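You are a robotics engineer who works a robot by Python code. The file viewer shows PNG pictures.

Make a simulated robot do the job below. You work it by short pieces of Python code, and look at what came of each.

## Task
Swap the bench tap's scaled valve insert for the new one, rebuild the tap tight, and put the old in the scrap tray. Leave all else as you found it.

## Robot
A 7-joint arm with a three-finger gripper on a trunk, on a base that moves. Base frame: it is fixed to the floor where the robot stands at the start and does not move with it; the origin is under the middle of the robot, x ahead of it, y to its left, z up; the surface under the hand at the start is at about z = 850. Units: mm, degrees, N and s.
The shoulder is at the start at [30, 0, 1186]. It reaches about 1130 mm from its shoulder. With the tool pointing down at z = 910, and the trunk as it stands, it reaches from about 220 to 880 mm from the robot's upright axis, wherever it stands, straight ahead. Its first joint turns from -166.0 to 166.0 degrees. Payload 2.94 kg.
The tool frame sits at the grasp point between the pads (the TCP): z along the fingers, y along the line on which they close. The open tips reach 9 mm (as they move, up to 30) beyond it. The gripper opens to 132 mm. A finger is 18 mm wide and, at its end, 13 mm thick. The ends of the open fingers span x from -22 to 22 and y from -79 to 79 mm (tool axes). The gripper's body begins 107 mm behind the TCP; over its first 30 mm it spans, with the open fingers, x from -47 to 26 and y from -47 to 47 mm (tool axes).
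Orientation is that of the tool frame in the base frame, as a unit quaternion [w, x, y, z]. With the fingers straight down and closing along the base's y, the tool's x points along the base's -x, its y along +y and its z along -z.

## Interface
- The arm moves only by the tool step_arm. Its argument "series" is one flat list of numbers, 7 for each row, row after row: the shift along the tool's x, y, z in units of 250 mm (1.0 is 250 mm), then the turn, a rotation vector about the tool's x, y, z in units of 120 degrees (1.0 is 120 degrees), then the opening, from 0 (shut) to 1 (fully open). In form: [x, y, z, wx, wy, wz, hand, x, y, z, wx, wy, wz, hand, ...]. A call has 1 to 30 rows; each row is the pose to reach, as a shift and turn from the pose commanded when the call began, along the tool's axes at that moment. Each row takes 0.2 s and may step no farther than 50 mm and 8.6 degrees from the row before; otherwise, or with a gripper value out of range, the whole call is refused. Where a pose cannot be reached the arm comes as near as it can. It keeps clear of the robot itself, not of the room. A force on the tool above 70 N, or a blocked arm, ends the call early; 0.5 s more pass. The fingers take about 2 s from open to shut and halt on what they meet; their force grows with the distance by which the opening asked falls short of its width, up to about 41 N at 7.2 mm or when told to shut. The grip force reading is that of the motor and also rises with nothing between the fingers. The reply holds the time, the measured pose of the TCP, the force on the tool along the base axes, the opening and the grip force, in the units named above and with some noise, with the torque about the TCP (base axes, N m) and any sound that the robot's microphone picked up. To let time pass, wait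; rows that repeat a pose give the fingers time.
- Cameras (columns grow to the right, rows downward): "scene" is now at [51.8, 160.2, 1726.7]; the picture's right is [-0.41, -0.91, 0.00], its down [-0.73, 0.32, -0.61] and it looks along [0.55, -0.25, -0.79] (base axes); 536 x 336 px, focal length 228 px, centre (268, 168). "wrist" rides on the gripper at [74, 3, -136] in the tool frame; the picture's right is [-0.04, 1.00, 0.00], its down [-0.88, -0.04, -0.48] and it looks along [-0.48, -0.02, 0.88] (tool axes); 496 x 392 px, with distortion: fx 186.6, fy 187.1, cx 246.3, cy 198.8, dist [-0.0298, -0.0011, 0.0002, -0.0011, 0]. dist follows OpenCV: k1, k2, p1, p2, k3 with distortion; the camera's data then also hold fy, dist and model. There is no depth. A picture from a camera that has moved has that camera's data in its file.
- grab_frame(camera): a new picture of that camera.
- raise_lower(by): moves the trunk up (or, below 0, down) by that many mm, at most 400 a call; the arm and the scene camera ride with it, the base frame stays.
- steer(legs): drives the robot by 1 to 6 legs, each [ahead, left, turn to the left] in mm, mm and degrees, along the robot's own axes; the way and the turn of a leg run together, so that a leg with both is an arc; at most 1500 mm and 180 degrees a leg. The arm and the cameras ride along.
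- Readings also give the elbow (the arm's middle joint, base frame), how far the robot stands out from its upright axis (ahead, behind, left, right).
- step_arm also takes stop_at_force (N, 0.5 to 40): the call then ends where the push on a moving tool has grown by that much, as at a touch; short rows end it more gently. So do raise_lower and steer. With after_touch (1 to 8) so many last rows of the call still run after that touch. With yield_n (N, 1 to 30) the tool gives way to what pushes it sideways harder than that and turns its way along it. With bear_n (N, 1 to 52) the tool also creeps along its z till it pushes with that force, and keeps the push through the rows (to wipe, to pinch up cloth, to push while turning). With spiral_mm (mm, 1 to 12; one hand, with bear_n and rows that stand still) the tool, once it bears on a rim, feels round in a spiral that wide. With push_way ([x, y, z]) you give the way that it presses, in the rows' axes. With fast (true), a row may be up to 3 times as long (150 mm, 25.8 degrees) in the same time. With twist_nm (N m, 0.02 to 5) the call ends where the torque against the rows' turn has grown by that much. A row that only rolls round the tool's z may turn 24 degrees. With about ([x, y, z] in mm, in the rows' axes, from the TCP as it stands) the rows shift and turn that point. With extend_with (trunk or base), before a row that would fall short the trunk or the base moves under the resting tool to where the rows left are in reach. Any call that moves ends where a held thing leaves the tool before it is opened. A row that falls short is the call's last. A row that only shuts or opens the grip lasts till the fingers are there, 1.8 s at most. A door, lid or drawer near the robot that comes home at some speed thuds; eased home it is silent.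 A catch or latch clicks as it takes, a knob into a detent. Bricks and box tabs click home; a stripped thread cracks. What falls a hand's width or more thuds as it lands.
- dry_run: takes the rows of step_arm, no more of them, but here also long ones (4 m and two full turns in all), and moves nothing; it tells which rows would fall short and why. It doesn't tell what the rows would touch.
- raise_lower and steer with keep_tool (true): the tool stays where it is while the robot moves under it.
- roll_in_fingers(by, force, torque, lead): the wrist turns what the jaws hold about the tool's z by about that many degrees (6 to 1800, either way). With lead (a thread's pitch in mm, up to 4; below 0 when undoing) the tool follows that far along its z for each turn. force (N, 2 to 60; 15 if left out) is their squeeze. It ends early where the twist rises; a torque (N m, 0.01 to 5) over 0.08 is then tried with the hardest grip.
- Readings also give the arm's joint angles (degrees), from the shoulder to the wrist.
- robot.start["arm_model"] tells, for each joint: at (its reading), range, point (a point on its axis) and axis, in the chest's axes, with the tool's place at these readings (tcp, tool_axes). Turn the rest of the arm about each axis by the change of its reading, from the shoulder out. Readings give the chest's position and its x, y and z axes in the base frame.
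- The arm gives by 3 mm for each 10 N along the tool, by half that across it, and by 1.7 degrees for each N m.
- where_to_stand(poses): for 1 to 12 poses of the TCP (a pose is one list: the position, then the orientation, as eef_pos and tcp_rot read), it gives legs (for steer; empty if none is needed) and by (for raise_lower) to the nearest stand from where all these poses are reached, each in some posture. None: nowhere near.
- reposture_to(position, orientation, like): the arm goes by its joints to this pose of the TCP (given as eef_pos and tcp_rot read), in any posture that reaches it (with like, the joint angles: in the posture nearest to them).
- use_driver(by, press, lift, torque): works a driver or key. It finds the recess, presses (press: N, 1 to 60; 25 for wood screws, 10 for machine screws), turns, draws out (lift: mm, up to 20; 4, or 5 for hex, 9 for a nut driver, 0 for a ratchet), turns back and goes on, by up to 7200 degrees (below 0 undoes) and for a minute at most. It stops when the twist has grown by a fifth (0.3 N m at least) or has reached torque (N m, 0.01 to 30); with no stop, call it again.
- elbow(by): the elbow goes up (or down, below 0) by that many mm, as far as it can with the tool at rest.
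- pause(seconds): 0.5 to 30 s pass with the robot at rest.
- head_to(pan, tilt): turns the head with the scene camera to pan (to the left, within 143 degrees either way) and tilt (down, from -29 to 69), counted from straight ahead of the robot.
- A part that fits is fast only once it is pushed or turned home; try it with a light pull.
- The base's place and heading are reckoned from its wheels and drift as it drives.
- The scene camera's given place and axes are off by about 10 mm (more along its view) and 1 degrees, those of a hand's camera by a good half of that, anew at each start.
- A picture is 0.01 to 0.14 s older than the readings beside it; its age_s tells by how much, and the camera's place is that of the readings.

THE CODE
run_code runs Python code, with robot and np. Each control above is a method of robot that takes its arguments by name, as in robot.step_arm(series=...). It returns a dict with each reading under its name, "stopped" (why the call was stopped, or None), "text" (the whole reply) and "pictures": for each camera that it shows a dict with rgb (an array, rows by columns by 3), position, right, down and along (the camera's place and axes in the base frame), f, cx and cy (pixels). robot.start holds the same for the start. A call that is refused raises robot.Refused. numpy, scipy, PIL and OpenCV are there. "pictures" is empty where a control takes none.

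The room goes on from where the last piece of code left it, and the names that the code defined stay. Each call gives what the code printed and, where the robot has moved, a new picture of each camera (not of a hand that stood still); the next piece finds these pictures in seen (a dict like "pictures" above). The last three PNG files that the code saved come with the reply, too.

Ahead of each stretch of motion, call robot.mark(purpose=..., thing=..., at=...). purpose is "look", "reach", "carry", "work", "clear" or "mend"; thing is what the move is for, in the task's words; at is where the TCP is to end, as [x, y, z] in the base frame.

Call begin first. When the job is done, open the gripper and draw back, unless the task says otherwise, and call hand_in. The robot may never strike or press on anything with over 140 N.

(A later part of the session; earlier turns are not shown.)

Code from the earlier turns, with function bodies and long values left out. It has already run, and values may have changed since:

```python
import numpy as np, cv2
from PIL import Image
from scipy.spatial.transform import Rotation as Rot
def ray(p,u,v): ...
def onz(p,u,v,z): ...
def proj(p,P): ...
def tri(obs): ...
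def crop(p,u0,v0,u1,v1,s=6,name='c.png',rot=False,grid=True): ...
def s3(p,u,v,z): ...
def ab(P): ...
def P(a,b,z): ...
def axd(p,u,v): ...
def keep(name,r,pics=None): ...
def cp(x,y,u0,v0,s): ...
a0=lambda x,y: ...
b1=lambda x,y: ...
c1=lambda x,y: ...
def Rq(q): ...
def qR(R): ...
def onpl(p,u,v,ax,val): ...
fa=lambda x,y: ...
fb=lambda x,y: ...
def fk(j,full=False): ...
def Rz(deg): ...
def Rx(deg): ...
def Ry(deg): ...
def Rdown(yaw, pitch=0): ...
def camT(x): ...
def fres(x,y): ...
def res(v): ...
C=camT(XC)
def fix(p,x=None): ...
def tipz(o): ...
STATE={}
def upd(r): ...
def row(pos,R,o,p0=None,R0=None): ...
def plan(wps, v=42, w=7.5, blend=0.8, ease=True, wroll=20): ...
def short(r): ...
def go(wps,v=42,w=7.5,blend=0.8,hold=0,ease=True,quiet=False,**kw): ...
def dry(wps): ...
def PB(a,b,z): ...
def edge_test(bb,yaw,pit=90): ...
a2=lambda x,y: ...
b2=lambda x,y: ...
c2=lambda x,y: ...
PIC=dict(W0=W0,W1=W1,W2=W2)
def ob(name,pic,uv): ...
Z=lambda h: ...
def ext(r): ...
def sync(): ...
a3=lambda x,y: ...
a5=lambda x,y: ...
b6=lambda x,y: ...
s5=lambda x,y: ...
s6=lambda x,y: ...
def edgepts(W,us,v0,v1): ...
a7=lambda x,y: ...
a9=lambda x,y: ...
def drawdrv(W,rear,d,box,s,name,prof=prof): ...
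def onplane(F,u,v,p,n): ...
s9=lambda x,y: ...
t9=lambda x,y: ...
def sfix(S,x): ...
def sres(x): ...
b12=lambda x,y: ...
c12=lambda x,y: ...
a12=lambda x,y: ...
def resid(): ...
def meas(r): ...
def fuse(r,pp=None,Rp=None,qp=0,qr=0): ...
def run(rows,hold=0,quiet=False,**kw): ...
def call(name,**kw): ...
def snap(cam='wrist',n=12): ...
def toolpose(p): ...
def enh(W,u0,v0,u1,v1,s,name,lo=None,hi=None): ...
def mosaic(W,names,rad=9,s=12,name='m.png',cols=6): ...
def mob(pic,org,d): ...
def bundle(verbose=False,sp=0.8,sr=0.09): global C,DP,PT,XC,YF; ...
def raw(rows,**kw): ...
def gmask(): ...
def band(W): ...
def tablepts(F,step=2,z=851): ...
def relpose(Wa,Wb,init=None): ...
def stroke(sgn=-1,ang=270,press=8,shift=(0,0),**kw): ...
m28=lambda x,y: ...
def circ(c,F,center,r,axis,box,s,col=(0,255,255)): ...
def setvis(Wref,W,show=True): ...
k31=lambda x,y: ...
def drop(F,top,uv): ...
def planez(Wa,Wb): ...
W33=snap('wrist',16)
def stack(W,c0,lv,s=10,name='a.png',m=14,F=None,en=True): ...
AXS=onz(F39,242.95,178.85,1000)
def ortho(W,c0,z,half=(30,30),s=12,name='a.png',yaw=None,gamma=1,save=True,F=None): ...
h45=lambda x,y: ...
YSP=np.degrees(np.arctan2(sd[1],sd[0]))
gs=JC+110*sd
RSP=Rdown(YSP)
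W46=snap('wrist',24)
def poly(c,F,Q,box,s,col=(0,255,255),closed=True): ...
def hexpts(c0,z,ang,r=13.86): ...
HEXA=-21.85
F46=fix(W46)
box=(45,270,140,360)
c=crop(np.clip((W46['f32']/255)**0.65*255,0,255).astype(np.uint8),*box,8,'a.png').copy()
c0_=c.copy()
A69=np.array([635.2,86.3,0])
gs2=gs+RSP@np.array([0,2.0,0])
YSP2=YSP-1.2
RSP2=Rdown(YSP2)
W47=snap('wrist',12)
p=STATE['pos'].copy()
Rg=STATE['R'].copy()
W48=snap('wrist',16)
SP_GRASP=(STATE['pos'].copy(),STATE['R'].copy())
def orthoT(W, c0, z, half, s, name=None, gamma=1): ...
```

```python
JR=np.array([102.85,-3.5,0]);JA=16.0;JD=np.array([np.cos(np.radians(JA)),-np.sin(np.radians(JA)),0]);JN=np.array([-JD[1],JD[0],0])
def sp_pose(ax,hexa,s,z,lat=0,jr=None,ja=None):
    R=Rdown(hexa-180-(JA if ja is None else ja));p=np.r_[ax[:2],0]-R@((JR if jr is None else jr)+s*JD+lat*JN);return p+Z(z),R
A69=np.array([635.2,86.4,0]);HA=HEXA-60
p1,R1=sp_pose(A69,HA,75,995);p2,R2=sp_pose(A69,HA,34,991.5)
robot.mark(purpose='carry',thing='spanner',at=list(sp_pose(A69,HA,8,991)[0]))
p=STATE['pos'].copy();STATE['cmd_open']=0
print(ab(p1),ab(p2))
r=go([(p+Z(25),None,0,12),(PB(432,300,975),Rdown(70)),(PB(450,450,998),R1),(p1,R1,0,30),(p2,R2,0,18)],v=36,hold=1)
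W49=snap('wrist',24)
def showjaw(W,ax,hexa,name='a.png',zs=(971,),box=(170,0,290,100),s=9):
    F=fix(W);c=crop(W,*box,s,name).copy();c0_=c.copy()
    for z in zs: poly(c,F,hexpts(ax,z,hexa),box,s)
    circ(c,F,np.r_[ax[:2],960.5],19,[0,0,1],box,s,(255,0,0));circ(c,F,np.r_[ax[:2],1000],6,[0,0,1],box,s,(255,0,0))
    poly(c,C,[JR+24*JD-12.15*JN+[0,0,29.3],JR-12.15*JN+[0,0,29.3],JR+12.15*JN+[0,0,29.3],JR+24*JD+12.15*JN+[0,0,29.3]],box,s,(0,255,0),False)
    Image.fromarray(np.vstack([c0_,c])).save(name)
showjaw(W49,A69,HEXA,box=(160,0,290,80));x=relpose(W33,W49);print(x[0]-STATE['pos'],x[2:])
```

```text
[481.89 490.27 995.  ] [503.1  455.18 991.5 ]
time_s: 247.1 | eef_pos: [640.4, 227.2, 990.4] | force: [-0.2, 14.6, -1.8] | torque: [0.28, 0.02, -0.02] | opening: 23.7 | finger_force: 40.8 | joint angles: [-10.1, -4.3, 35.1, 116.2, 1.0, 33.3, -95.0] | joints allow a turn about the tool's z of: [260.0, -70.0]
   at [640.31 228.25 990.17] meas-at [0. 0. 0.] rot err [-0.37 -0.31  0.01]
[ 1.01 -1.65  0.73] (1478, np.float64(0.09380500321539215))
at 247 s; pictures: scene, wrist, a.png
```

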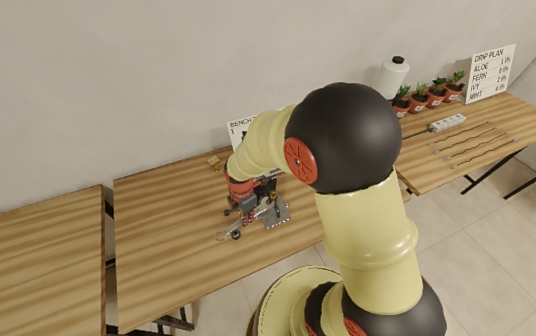

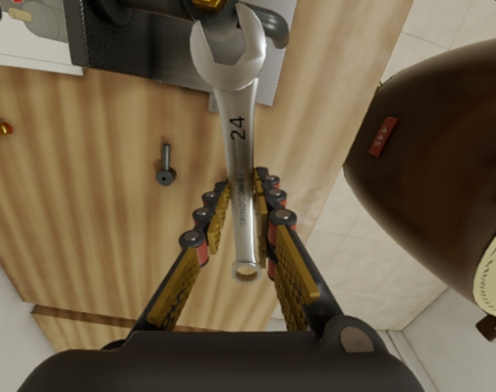

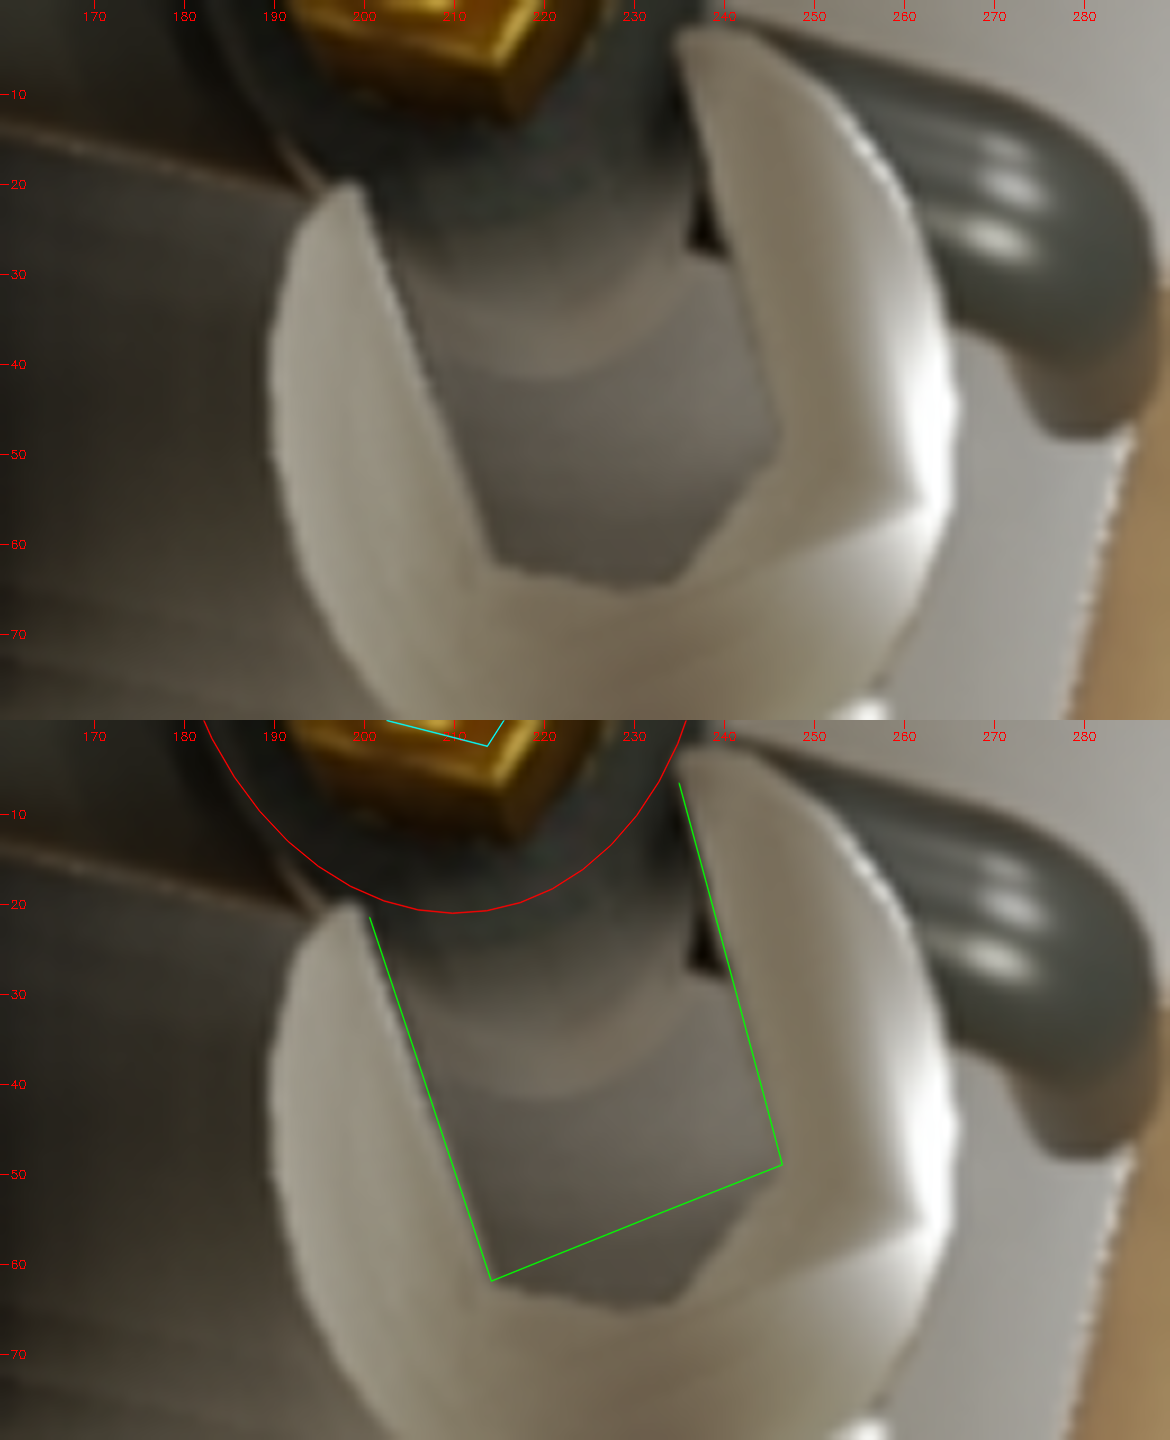

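```python
robot.mark(purpose='mend',thing='spanner',at=list(p2+Z(3)))
d=-3.0*JD
r=raw([[d[0],d[1],0,0,0,0,0],[d[0],d[1],-3,0,0,0,0],[d[0],d[1],-3,0,0,0,0],[d[0],d[1],-3,0,0,0,0]])
W50=snap('wrist',24);showjaw(W50,A69,HEXA,zs=(960.5,971),box=(170,0,260,50),s=13)
F=fix(W50);print(ab(STATE['pos']),np.degrees(Rot.from_matrix(R2.T@STATE['R']).as_rotvec()))
```

```text
time_s: 248.0 | eef_pos: [640.2, 228.3, 991.3] | force: [0.7, 9.3, -5.0] | mean force: [0.04, 10.23, -4.92] | torque: [0.57, -0.03, -0.06] | opening: 23.7 | finger_force: 40.7 | joint angles: [-9.9, -4.5, 35.0, 116.4, 2.0, 33.5, -96.1] | joints allow a turn about the tool's z of: [260.0, -70.0]
   at [640.5 228.6 992. ] yaw 82.3 lean [-0.36  1.09]
[500.24 460.72 992.04] [-0.51 -1.03 -0.17]
at 248 s; pictures: scene, wrist, a.png
```

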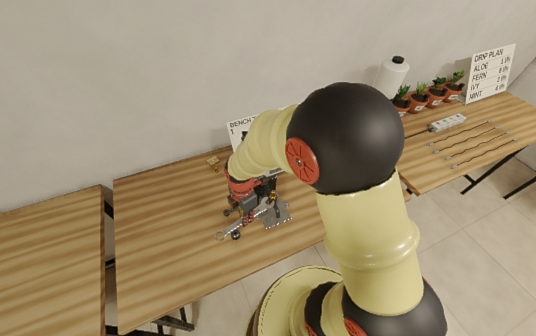

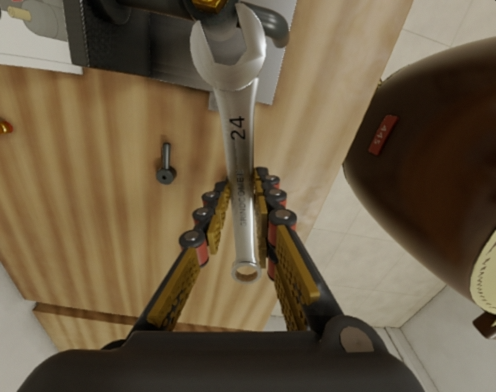

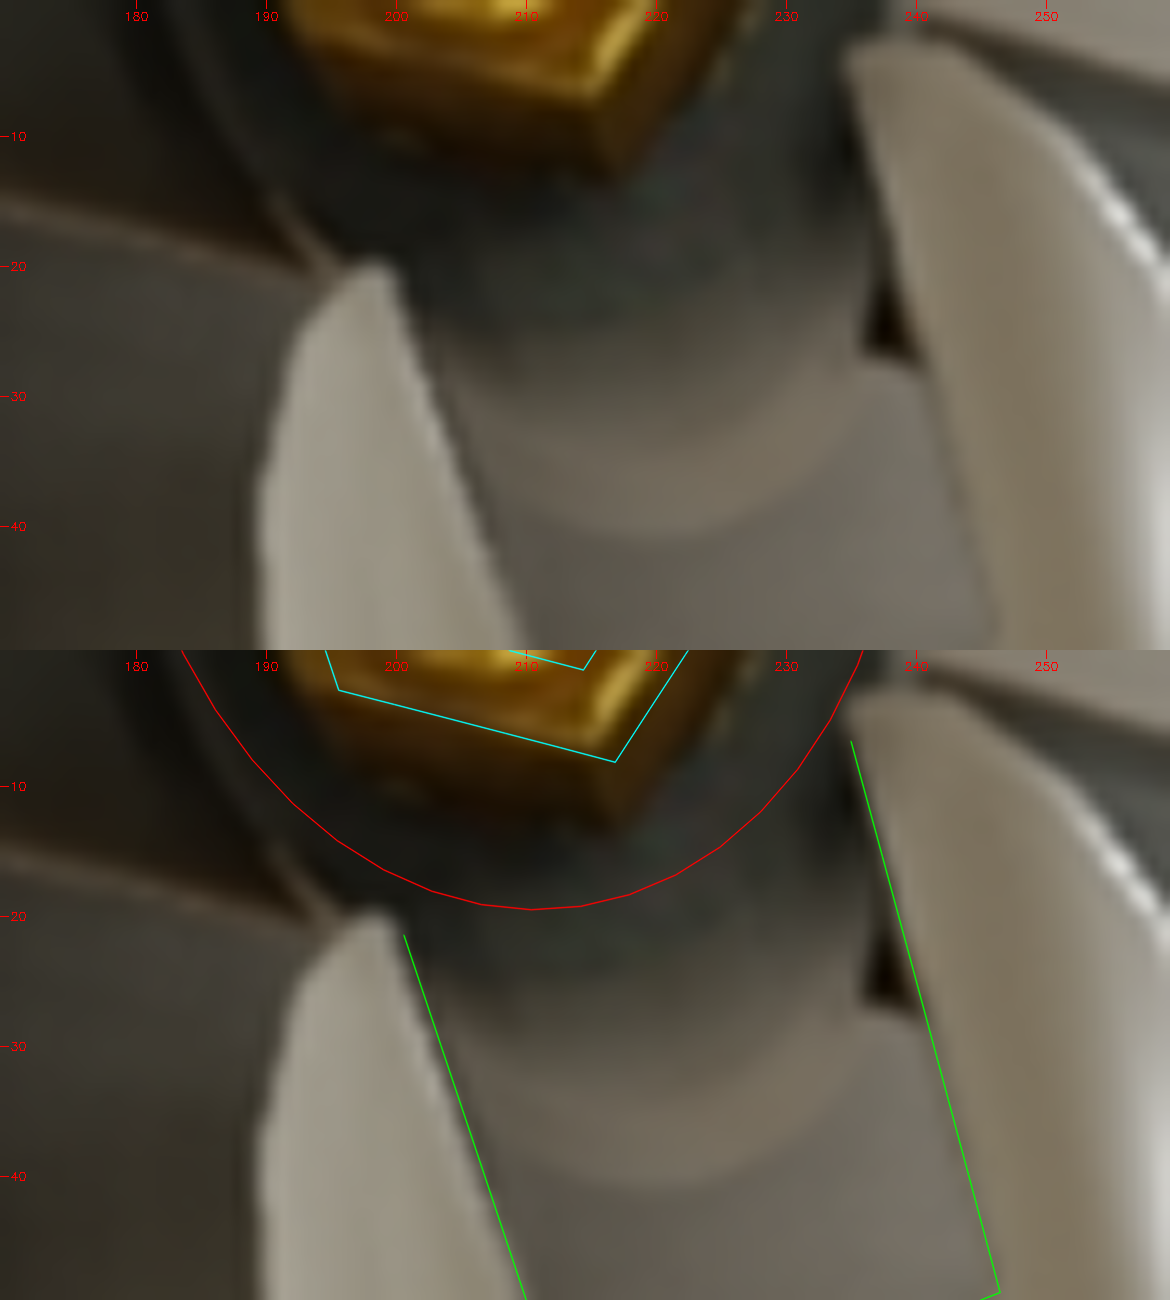

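```python
d=-4.5*JD
r=raw([[d[0],d[1],0,0,0,0,0]]*3)
W51=snap('wrist',24);showjaw(W51,A69,HEXA,zs=(960.5,971),box=(170,0,260,50),s=13)
print(ab(STATE['pos']),np.degrees(Rot.from_matrix(R2.T@STATE['R']).as_rotvec()))
```

```text
time_s: 249.6 | eef_pos: [640.5, 230.4, 993.7] | force: [0.3, -0.6, -2.8] | mean force: [-0.15, 0.08, -2.87] | torque: [0.05, -0.03, 0.02] | opening: 23.7 | finger_force: 41.0 | joint angles: [-11.1, -4.9, 35.0, 116.7, 0.0, 33.4, -93.3] | joints allow a turn about the tool's z of: [260.0, -70.0]
   at [640.2 230.8 993.5] yaw 82.4 lean [-0.27  0.01]
[499.19 462.58 993.49] [-0.26  0.03 -0.22]
at 250 s; pictures: scene, wrist, a.png
```

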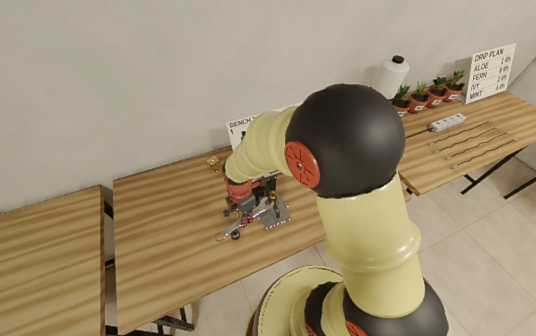

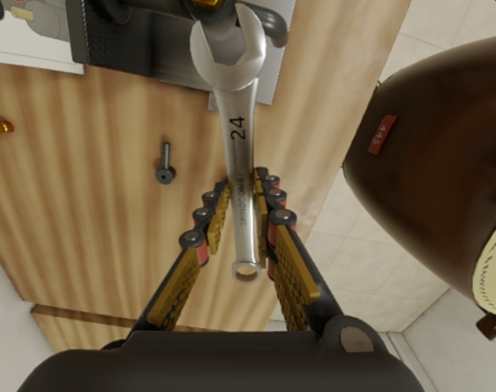

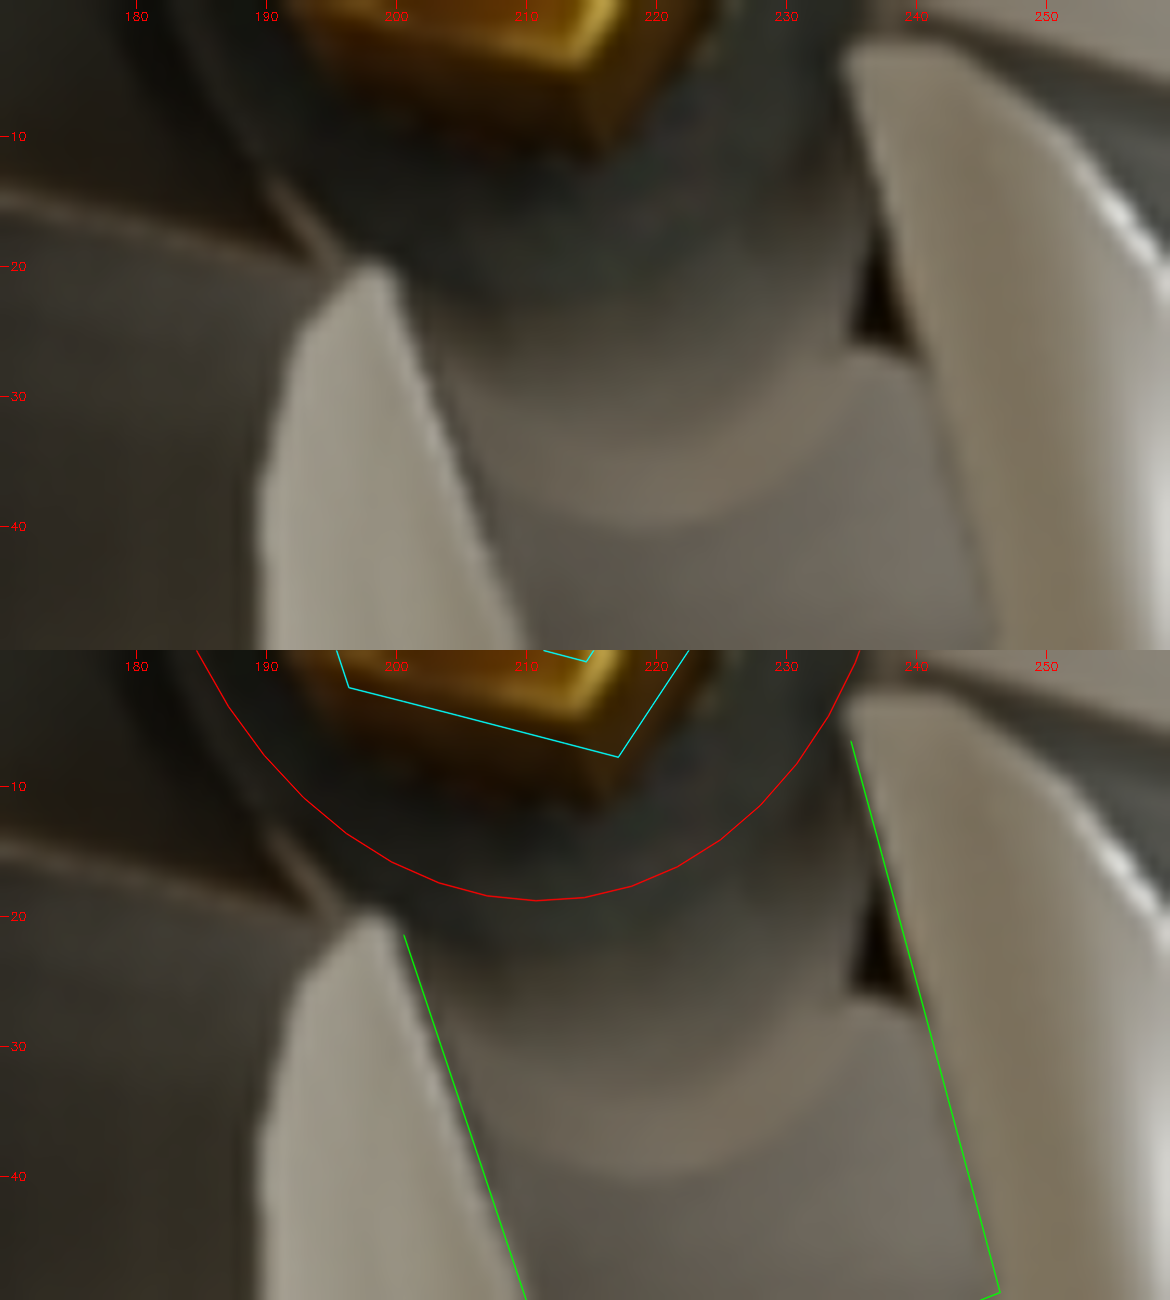

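```python
F51=fix(W51);ct=onz(F51,213.8,4.7,971);cb2=onz(F51,215.8,12.0,960.5);dj=Rz(HA)@[1.,0,0];print(ct+13.86*dj,cb2+13.86*dj)
A51=(ct+cb2)/2+13.86*dj;A51[2]=0
def jawrel(ax):
    h=STATE['R'].T@(np.r_[ax[:2],STATE['pos'][2]-25]-STATE['pos'])-JR;return round(h@JD,2),round(h@JN,2)
print(jawrel(A51))
robot.mark(purpose='carry',thing='spanner',at=list(sp_pose(A51,HA,8,993)[0]))
p3,R3=sp_pose(A51,HA,38,993.5);p4,_=sp_pose(A51,HA,29,993.5)
r=go([(p3,R3),(p4,R3)],v=2.5,ease=False,blend=0,stop_at_force=3)
W52=snap('wrist',24);setvis(W51,W52);print(jawrel(A51));showjaw(W52,A51,HEXA,zs=(960.5,971),box=(170,0,260,50),s=13)
```

```text
[636.17  88.32 971.  ] [636.55  88.41 960.5 ]
(np.float64(40.5), np.float64(-0.51))
time_s: 251.3 | eef_pos: [640.9, 222.2, 994.5] | force: [0.2, 0.6, -2.7] | torque: [0.06, -0.03, -0.03] | opening: 23.7 | finger_force: 40.6 | joint angles: [-10.0, -4.4, 34.9, 116.1, 0.0, 33.6, -94.3] | joints allow a turn about the tool's z of: [260.0, -70.0] | stopped in row 5: the force on the tool changed by as much as was asked; the commanded pose now lies on the row's line, as far along as the tool got
   at [641.77 222.31 993.6 ] meas-at [-0.4 -0.1  0.1] rot err [-0.17 -0.01 -0.03]
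   vis [642.26 221.56 993.58] n 13575 res 0.0471
(np.float64(31.15), np.float64(-0.3))
at 251 s; pictures: scene, wrist, a.png
```

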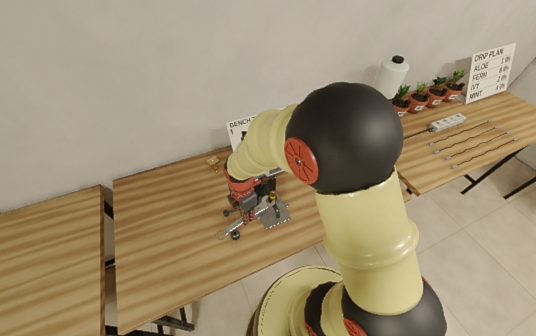

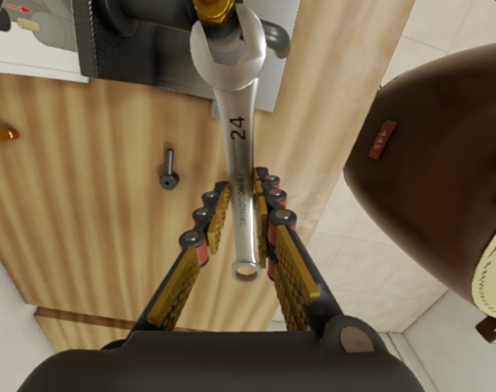

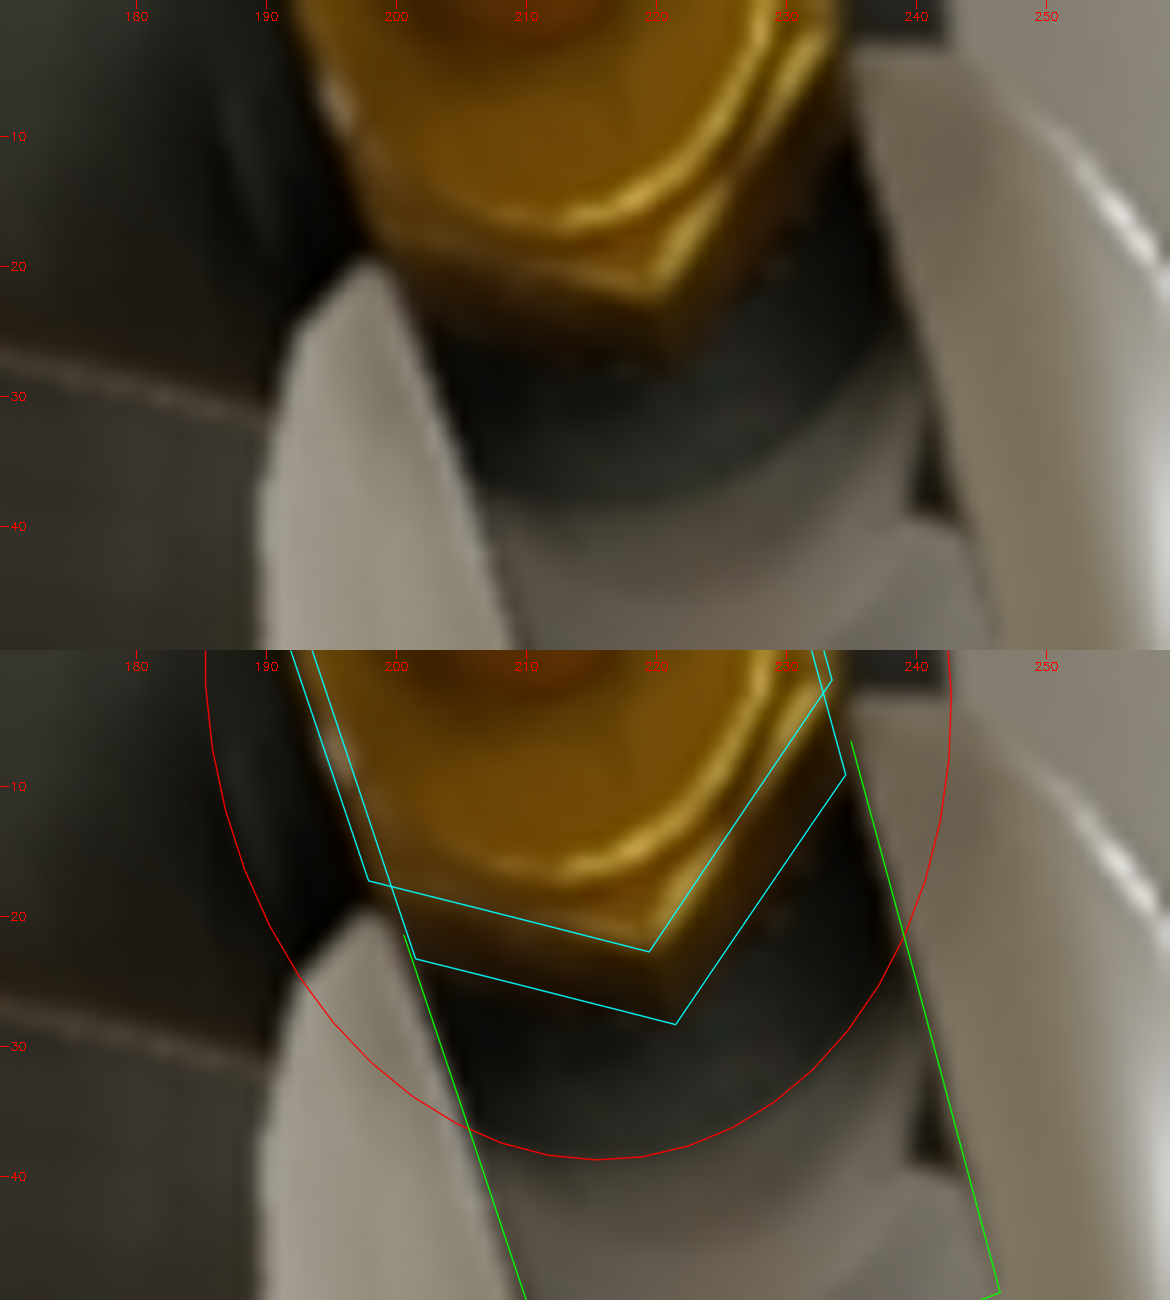

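```python
p3,R3=sp_pose(A51,HA,31.6,993.3,0.4);p4,_=sp_pose(A51,HA,8,993.3,0.3)
r=run([(p3,R3,0)]*2,quiet=True)
r=go([(p4,R3)],v=2.5,ease=False,blend=0,stop_at_force=6)
W53=snap('wrist',24);setvis(W51,W53);print(jawrel(A51));showjaw(W53,A51,HEXA,zs=(960.5,971),box=(175,0,275,80),s=9)
```

```text
time_s: 254.2 | eef_pos: [645.7, 197.7, 993.0] | force: [-3.9, -1.0, -3.3] | torque: [0.01, 0.13, -0.34] | opening: 23.7 | finger_force: 41.2 | joint angles: [-6.8, -3.4, 34.8, 114.9, 0.4, 33.7, -97.4] | joints allow a turn about the tool's z of: [270.0, -70.0]
   at [645.77 198.57 992.68] meas-at [0. 0. 0.] rot err [-0.03 -0.21  0.31]
   vis [646.44 199.62 994.04] n 12545 res 0.055
(np.float64(9.11), np.float64(0.18))
at 254 s; pictures: scene, wrist, a.png
```

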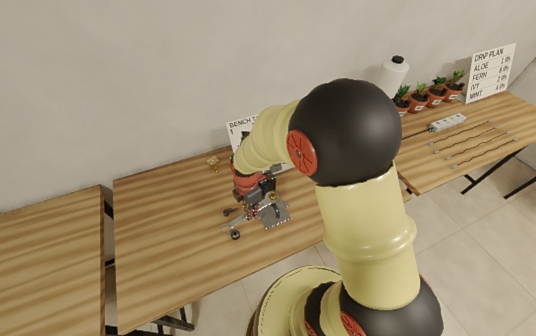

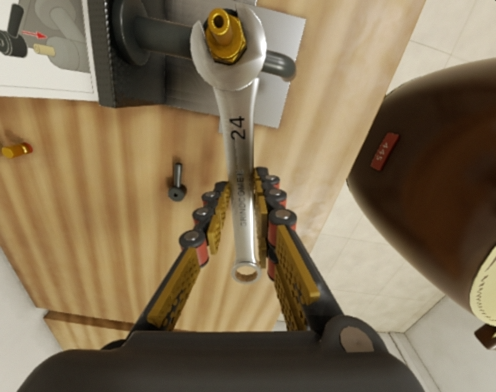

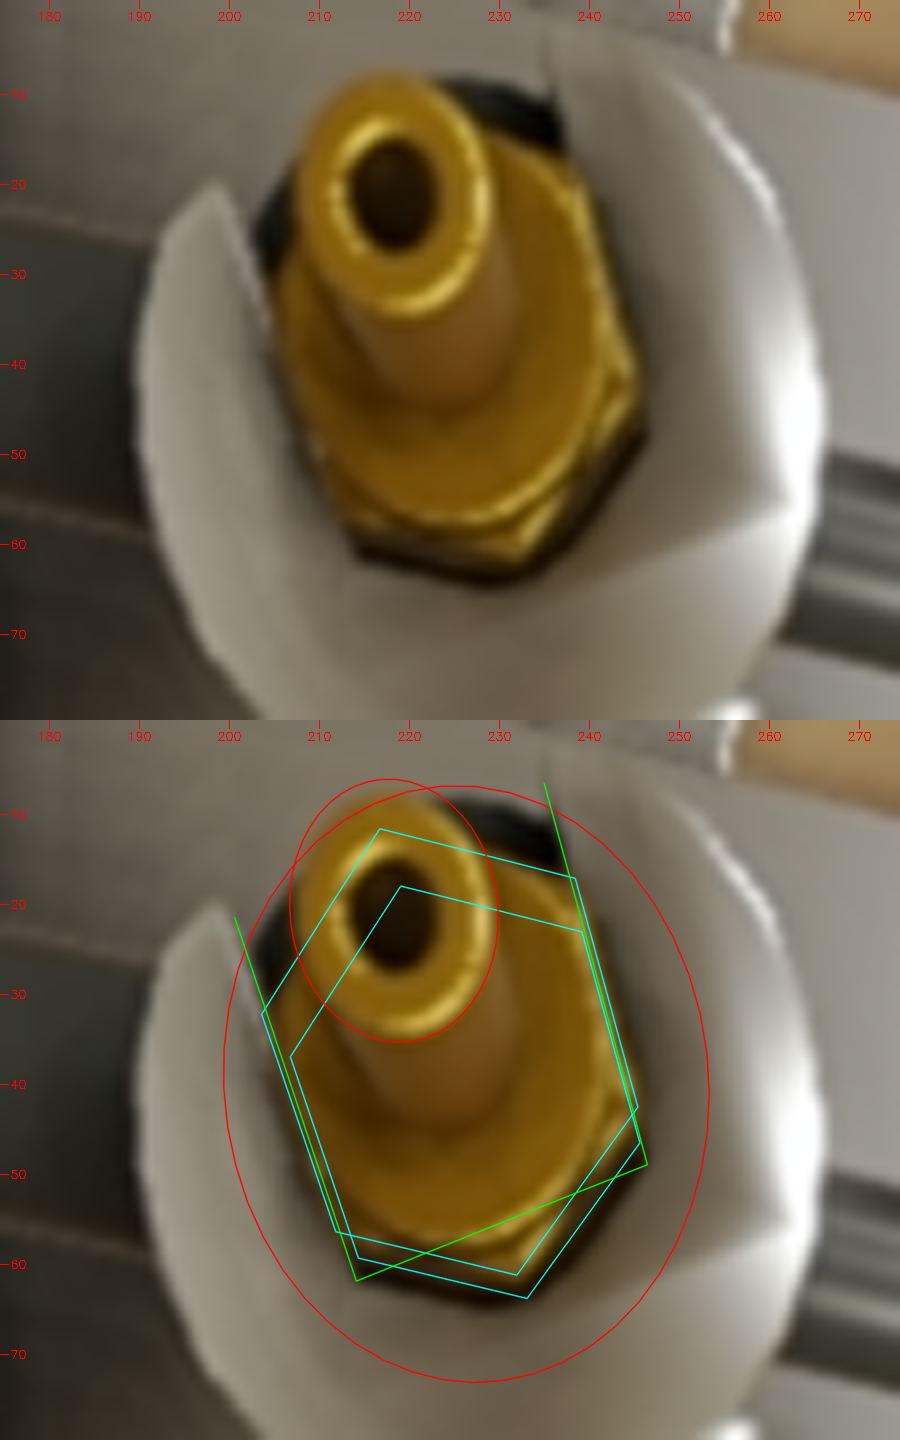

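```python
robot.mark(purpose='work',thing='headgear',at=list(sp_pose(A51,HA+35,8,992)[0]))
d=1.0*JD+0.6*JN
r=raw([[d[0],d[1],1.3,0,0,0,0]]*2)
HC_T=JR+7.8*JD+[0,0,25]
def axtorque(r):
    F=np.array(r.get('mean force',r['force']));rv=STATE['R']@HC_T/1000
    return float(r['torque'][2]-np.cross(rv,F)[2])
tq=[]
for i in range(12):
    r=raw([[0,0,0,0,0,-1,0],[0,0,0,0,0,-2,0]],about=list(map(float,HC_T)));tq.append(axtorque(r));print('   TORQUE',round(tq[-1],2))
    if r['stopped'] or np.hypot(*r['force'][:2])>52 or (len(tq)>2 and abs(tq[-1])<0.75*np.max(np.abs(tq)) and np.max(np.abs(tq))>1): break
W54=snap('wrist',16);crop(W54,175,0,275,80,9,'a.png')
```

```text
time_s: 254.8 | eef_pos: [645.5, 197.6, 992.7] | force: [-2.2, 2.3, -2.0] | torque: [-0.04, 0.1, -0.33] | opening: 23.7 | finger_force: 40.6 | joint angles: [-6.8, -3.4, 34.8, 114.9, 0.2, 33.6, -97.3] | joints allow a turn about the tool's z of: [270.0, -70.0]
   at [645.9 198.8 992.8] yaw 81.9 lean [-0.02  0.08]
time_s: 255.5 | eef_pos: [641.3, 198.1, 992.5] | force: [-2.3, 4.7, -0.6] | torque: [-0.04, 0.07, -0.32] | opening: 23.7 | finger_force: 40.8 | joint angles: [-6.6, -3.7, 35.0, 115.3, 0.2, 33.4, -99.4] | joints allow a turn about the tool's z of: [270.0, -70.0]
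   at [642.  198.8 992.2] yaw 83.7 lean [-0.05  0.12]
   TORQUE -0.04
time_s: 256.2 | eef_pos: [637.4, 197.9, 993.2] | force: [-0.9, 4.8, -0.8] | torque: [0.04, 0.02, -0.24] | opening: 23.7 | finger_force: 40.7 | joint angles: [-6.3, -4.2, 35.0, 115.9, 0.6, 33.3, -102.2] | joints allow a turn about the tool's z of: [270.0, -70.0]
   at [638.1 198.9 993. ] yaw 85.9 lean [0.01 0.27]
   TORQUE -0.13
time_s: 256.9 | eef_pos: [632.9, 199.2, 992.2] | force: [-1.5, 1.3, -2.2] | torque: [0.04, 0.02, -0.23] | opening: 23.7 | finger_force: 41.1 | joint angles: [-6.4, -4.7, 35.2, 116.5, 0.1, 32.8, -103.6] | joints allow a turn about the tool's z of: [270.0, -60.0]
   at [633.4 200.  991.9] yaw 87.9 lean [ 0.11 -0.1 ]
   TORQUE -0.07
time_s: 257.6 | eef_pos: [628.8, 197.4, 992.7] | force: [-1.4, 2.9, -2.9] | torque: [0.0, 0.05, -0.24] | opening: 23.7 | finger_force: 41.0 | joint angles: [-6.0, -5.1, 35.2, 116.9, 0.7, 33.0, -106.5] | joints allow a turn about the tool's z of: [270.0, -60.0]
   at [629.5 198.9 992.4] yaw 89.8 lean [-0.04  0.37]
   TORQUE -0.1
time_s: 258.3 | eef_pos: [626.3, 198.9, 992.6] | force: [-2.5, 1.5, -1.4] | torque: [-0.03, 0.0, -0.4] | opening: 23.7 | finger_force: 40.6 | joint angles: [-6.2, -5.4, 35.4, 117.4, 0.0, 32.6, -107.4] | joints allow a turn about the tool's z of: [280.0, -60.0]
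   at [627.1 199.6 992.3] yaw 91.6 lean [-0.04  0.1 ]
   TORQUE -0.14
time_s: 259.2 | eef_pos: [622.0, 198.6, 991.8] | force: [-2.8, 2.8, -2.1] | torque: [-0.02, 0.07, -0.26] | opening: 23.7 | finger_force: 40.8 | joint angles: [-5.7, -6.1, 35.5, 118.1, 0.5, 32.2, -110.7] | joints allow a turn about the tool's z of: [280.0, -60.0]
   at [622.3 198.9 991.7] yaw 94.0 lean [0.28 0.19]
   TORQUE 0.01
time_s: 259.9 | eef_pos: [617.8, 196.8, 993.3] | force: [-1.7, 3.0, -1.5] | torque: [0.02, 0.0, -0.24] | opening: 23.7 | finger_force: 40.7 | joint angles: [-5.6, -6.3, 35.5, 118.5, 0.2, 32.3, -112.5] | joints allow a turn about the tool's z of: [280.0, -60.0]
   at [618.  198.2 992.3] yaw 95.8 lean [ 0.04 -0.02]
   TORQUE -0.1
time_s: 260.7 | eef_pos: [613.5, 197.3, 992.2] | force: [-2.6, 4.2, -0.8] | torque: [0.01, 0.01, -0.29] | opening: 23.7 | finger_force: 40.4 | joint angles: [-5.2, -6.8, 35.7, 119.0, 0.3, 31.9, -115.0] | joints allow a turn about the tool's z of: [280.0, -50.0]
   at [614.3 197.1 991.5] yaw 98.0 lean [0.15 0.03]
   TORQUE -0.1
time_s: 261.7 | eef_pos: [609.3, 196.6, 991.0] | force: [-3.2, 7.0, -0.5] | torque: [-0.05, 0.03, -0.2] | opening: 23.7 | finger_force: 41.1 | joint angles: [-4.8, -7.1, 35.7, 119.4, 0.6, 32.0, -117.8] | joints allow a turn about the tool's z of: [290.0, -50.0]
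   at [609.4 196.6 990.9] yaw 100.0 lean [0.02 0.24]
   TORQUE -0.03
time_s: 262.3 | eef_pos: [605.6, 194.6, 991.5] | force: [-3.5, 5.4, -1.5] | torque: [0.0, -0.02, -0.24] | opening: 23.7 | finger_force: 40.6 | joint angles: [-4.6, -7.4, 35.7, 119.8, 0.3, 32.0, -119.7] | joints allow a turn about the tool's z of: [290.0, -50.0]
   at [606.  195.6 991.9] yaw 102.1 lean [-0.2   0.21]
   TORQUE -0.02
time_s: 263.0 | eef_pos: [602.0, 193.4, 992.0] | force: [-3.3, 4.7, -1.9] | torque: [-0.01, 0.0, -0.28] | opening: 23.7 | finger_force: 41.0 | joint angles: [-4.3, -7.9, 35.9, 120.4, 0.3, 31.6, -121.9] | joints allow a turn about the tool's z of: [290.0, -50.0]
   at [602.6 194.7 992. ] yaw 103.9 lean [0.04 0.11]
   TORQUE -0.08
time_s: 263.7 | eef_pos: [599.0, 192.9, 991.4] | force: [-3.0, 4.4, -2.9] | torque: [0.15, 0.06, -0.22] | opening: 23.7 | finger_force: 41.1 | joint angles: [-4.0, -8.2, 35.9, 120.7, 0.3, 31.5, -124.1] | joints allow a turn about the tool's z of: [290.0, -40.0]
   at [599.3 193.7 990.9] yaw 105.9 lean [0.03 0.1 ]
   TORQUE -0.06
at 264 s; pictures: scene, wrist, a.png
```

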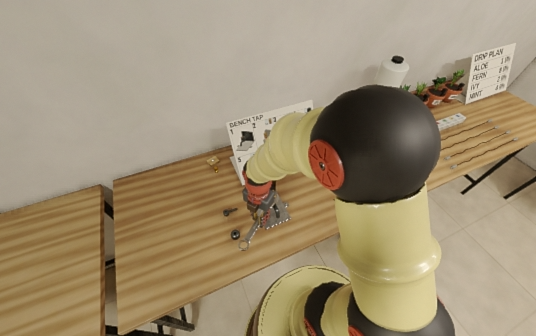

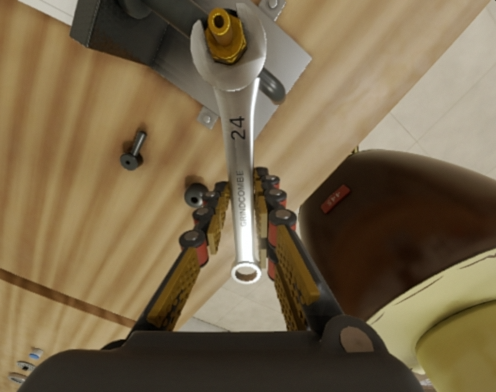

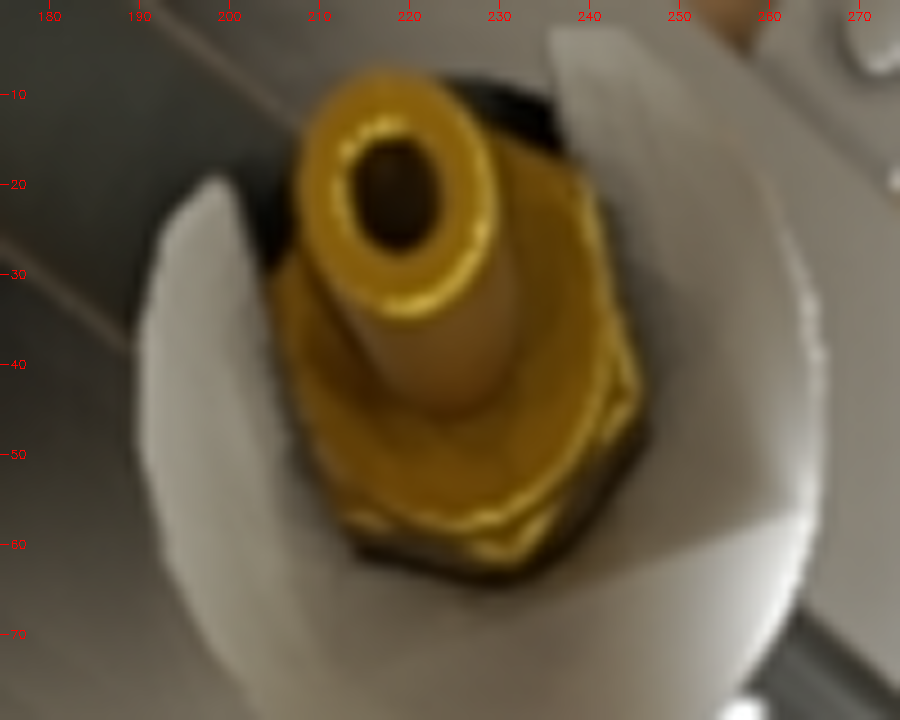

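```python
HEX_NOW=HEXA+24
pg,Rg=SP_GRASP
robot.mark(purpose='carry',thing='spanner',at=list(pg))
p=STATE['pos'].copy();R=STATE['R'].copy();dj=R@JD
wps=[(p-12*dj+Z(1.2),R,0,7),(p-36*dj+Z(2),R,0,14),(p-58*dj+Z(6),R),(PB(425,400,985),Rdown(80)),(pg+Z(60),Rg),(pg+Z(8),Rg,0,18)]
rows=plan(wps,v=36)
print([(ab(a+b@(JR+7*JD+[0,0,25])).round(0).tolist(),ab(a+b@np.array([-125,0,25])).round(0).tolist()) for a,b,c in rows])
```

```text
[([547.0, 332.0, 966.0], [396.0, 511.0, 966.0]), ([543.0, 335.0, 966.0], [391.0, 514.0, 967.0]), ([535.0, 340.0, 967.0], [384.0, 520.0, 967.0]), ([524.0, 348.0, 968.0], [372.0, 528.0, 968.0]), ([507.0, 355.0, 970.0], [359.0, 538.0, 970.0]), ([491.0, 345.0, 969.0], [360.0, 540.0, 969.0]), ([479.0, 325.0, 966.0], [373.0, 535.0, 966.0]), ([465.0, 307.0, 962.0], [386.0, 528.0, 962.0]), ([455.0, 284.0, 957.0], [398.0, 511.0, 957.0]), ([449.0, 252.0, 947.0], [405.0, 482.0, 947.0]), ([444.0, 218.0, 937.0], [412.0, 451.0, 937.0]), ([438.0, 185.0, 926.0], [419.0, 419.0, 926.0]), ([434.0, 157.0, 915.0], [425.0, 392.0, 915.0]), ([433.0, 148.0, 900.0], [427.0, 382.0, 900.0]), ([433.0, 148.0, 882.0], [427.0, 382.0, 883.0]), ([433.0, 148.0, 868.0], [427.0, 382.0, 868.0]), ([433.0, 148.0, 863.0], [427.0, 382.0, 863.0])]
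at 264 s; pictures: none, as the robot has not moved
```

```python
STATE['pos']=p-0.8*dj*(-1)  # the aim lies a little deeper than the tool stands
r=run(rows)
r=go([(pg-Z(4),Rg)],v=2,ease=False,blend=0,stop_at_force=4)
W55=snap('wrist',12);setvis(W48,W55);print(STATE['pos']-pg);crop(W55,180,0,310,290,3,'a.png')
```

```text
time_s: 268.3 | eef_pos: [495.2, 65.5, 886.9] | force: [-0.8, 0.7, -2.8] | torque: [0.05, -0.01, -0.02] | opening: 23.7 | finger_force: 41.1 | joint angles: [22.9, -1.2, 46.0, 119.7, 1.3, 14.9, -113.9] | joints allow a turn about the tool's z of: [280.0, -50.0]
   at [495.67  67.01 887.11] meas-at [ 0.3 -0.4 -0.1] rot err [ 0.11 -0.07 -0.48]
time_s: 270.3 | eef_pos: [491.1, 70.1, 879.7] | force: [0.5, -0.3, -1.8] | torque: [0.03, 0.02, 0.0] | opening: 23.7 | finger_force: 40.5 | joint angles: [22.5, -0.7, 46.9, 119.8, 1.4, 13.6, -113.2] | joints allow a turn about the tool's z of: [280.0, -60.0] | stopped in row 7: the force on the tool changed by as much as was asked; the commanded pose now lies on the row's line, as far along as the tool got
   at [492.88  70.33 879.16] meas-at [-1.1  1.1  0.5] rot err [ 0.03 -0.04 -0.06]
   vis [492.79  69.71 881.28] n 14100 res 0.0153
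[-0.52 -0.4   1.7 ]
at 270 s; pictures: scene, wrist, a.png
```

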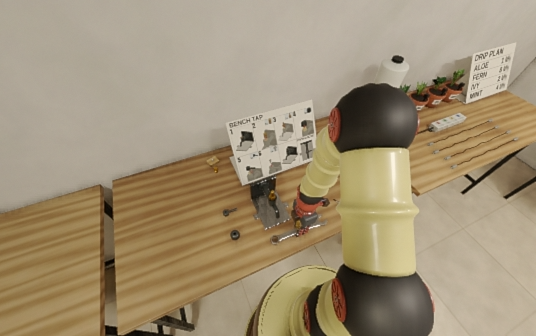

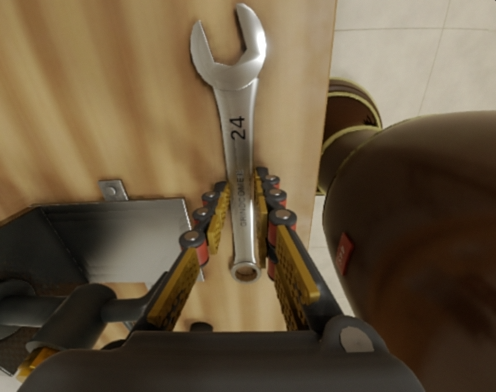

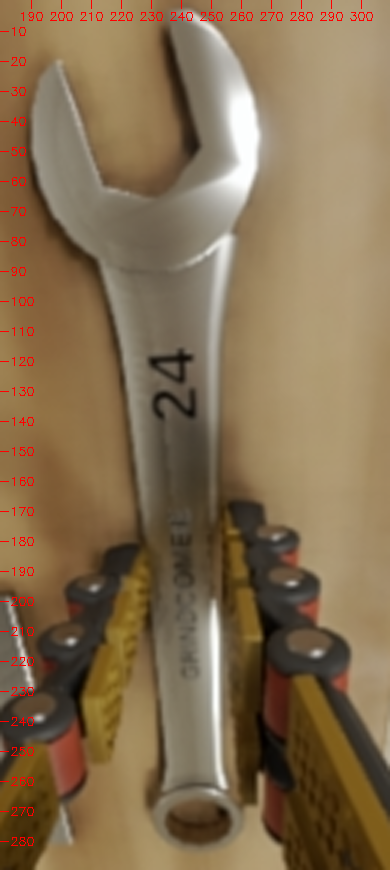

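```python
SP_PLACE=(STATE['pos'].copy(),STATE['R'].copy());p=STATE['pos'].copy()
robot.mark(purpose='clear',thing='spanner',at=list(p+Z(40)))
r=run([(p+Z(0.5),STATE['R'],33)],quiet=True)
W56=snap('wrist',12)
YH=HEX_NOW-60;RH=Rdown(YH)
robot.mark(purpose='reach',thing='headgear',at=list(AXS+Z(992)))
r=go([(p+Z(30),STATE['R'],34,16),(PB(450,265,1010),Rdown(20),36),(PB(500,300,1055),Rdown(-25),36),(AXS+Z(1048),RH,36)],w=8.2,hold=1)
W57=snap('wrist',24);PIC['W57']=W57
def showhex(W,ax,hexa,dz=0,name='a.png',s=12,m=34):
    F=fix(W);u,v=proj(F,np.r_[ax[:2],980+dz]);box=(int(u-m),int(v-m),int(u+m),int(v+m));c=crop(W,*box,s,name).copy();c0_=c.copy()
    poly(c,F,hexpts(ax,971+dz,hexa),box,s);circ(c,F,np.r_[ax[:2],960.5],19,[0,0,1],box,s,(255,0,0));circ(c,F,np.r_[ax[:2],1000+dz],5.6,[0,0,1],box,s,(255,0,0))
    Image.fromarray(np.hstack([c0_,c])).save(name)
def findhole(W,guess,rad=5):
    # centroid of the dark hole in the spindle's top
    u,v=guess
    g=W['f32'][...,0]
    for it in range(4):
        vv,uu=np.mgrid[int(v)-rad-1:int(v)+rad+3,int(u)-rad-1:int(u)+rad+3];m=np.hypot(uu-u,vv-v)<=rad;a=g[vv,uu];hi=np.percentile(a[m],80);lo=a[m].min()
        w=np.clip((hi*0.6+lo*0.4-a),0,None)*m;u,v=(w*uu).sum()/w.sum(),(w*vv).sum()/w.sum()
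    return u,v
uv=findhole(W57,proj(fix(W57),AXS+Z(1000)));A57=onz(fix(W57),*uv,1000.1);print(uv,A57);A57[2]=0
showhex(W57,A57,HEX_NOW)
```

```text
time_s: 275.5 | eef_pos: [636.2, 87.4, 1045.0] | force: [-0.6, 0.1, 0.3] | torque: [0.01, -0.03, 0.0] | opening: 35.1 | finger_force: 0.2 | joint angles: [7.2, -3.3, 30.8, 110.4, -0.7, 42.1, 29.5] | joints allow a turn about the tool's z of: [140.0, -200.0]
   at [ 635.93   88.25 1044.85] meas-at [ 0.1  0.2 -0.2] rot err [ 0.6  -0.09  0.37]
(np.float64(240.55746964466047), np.float64(184.90650320580568)) [ 635.84   84.05 1000.1 ]
at 276 s; pictures: scene, wrist, a.png
```

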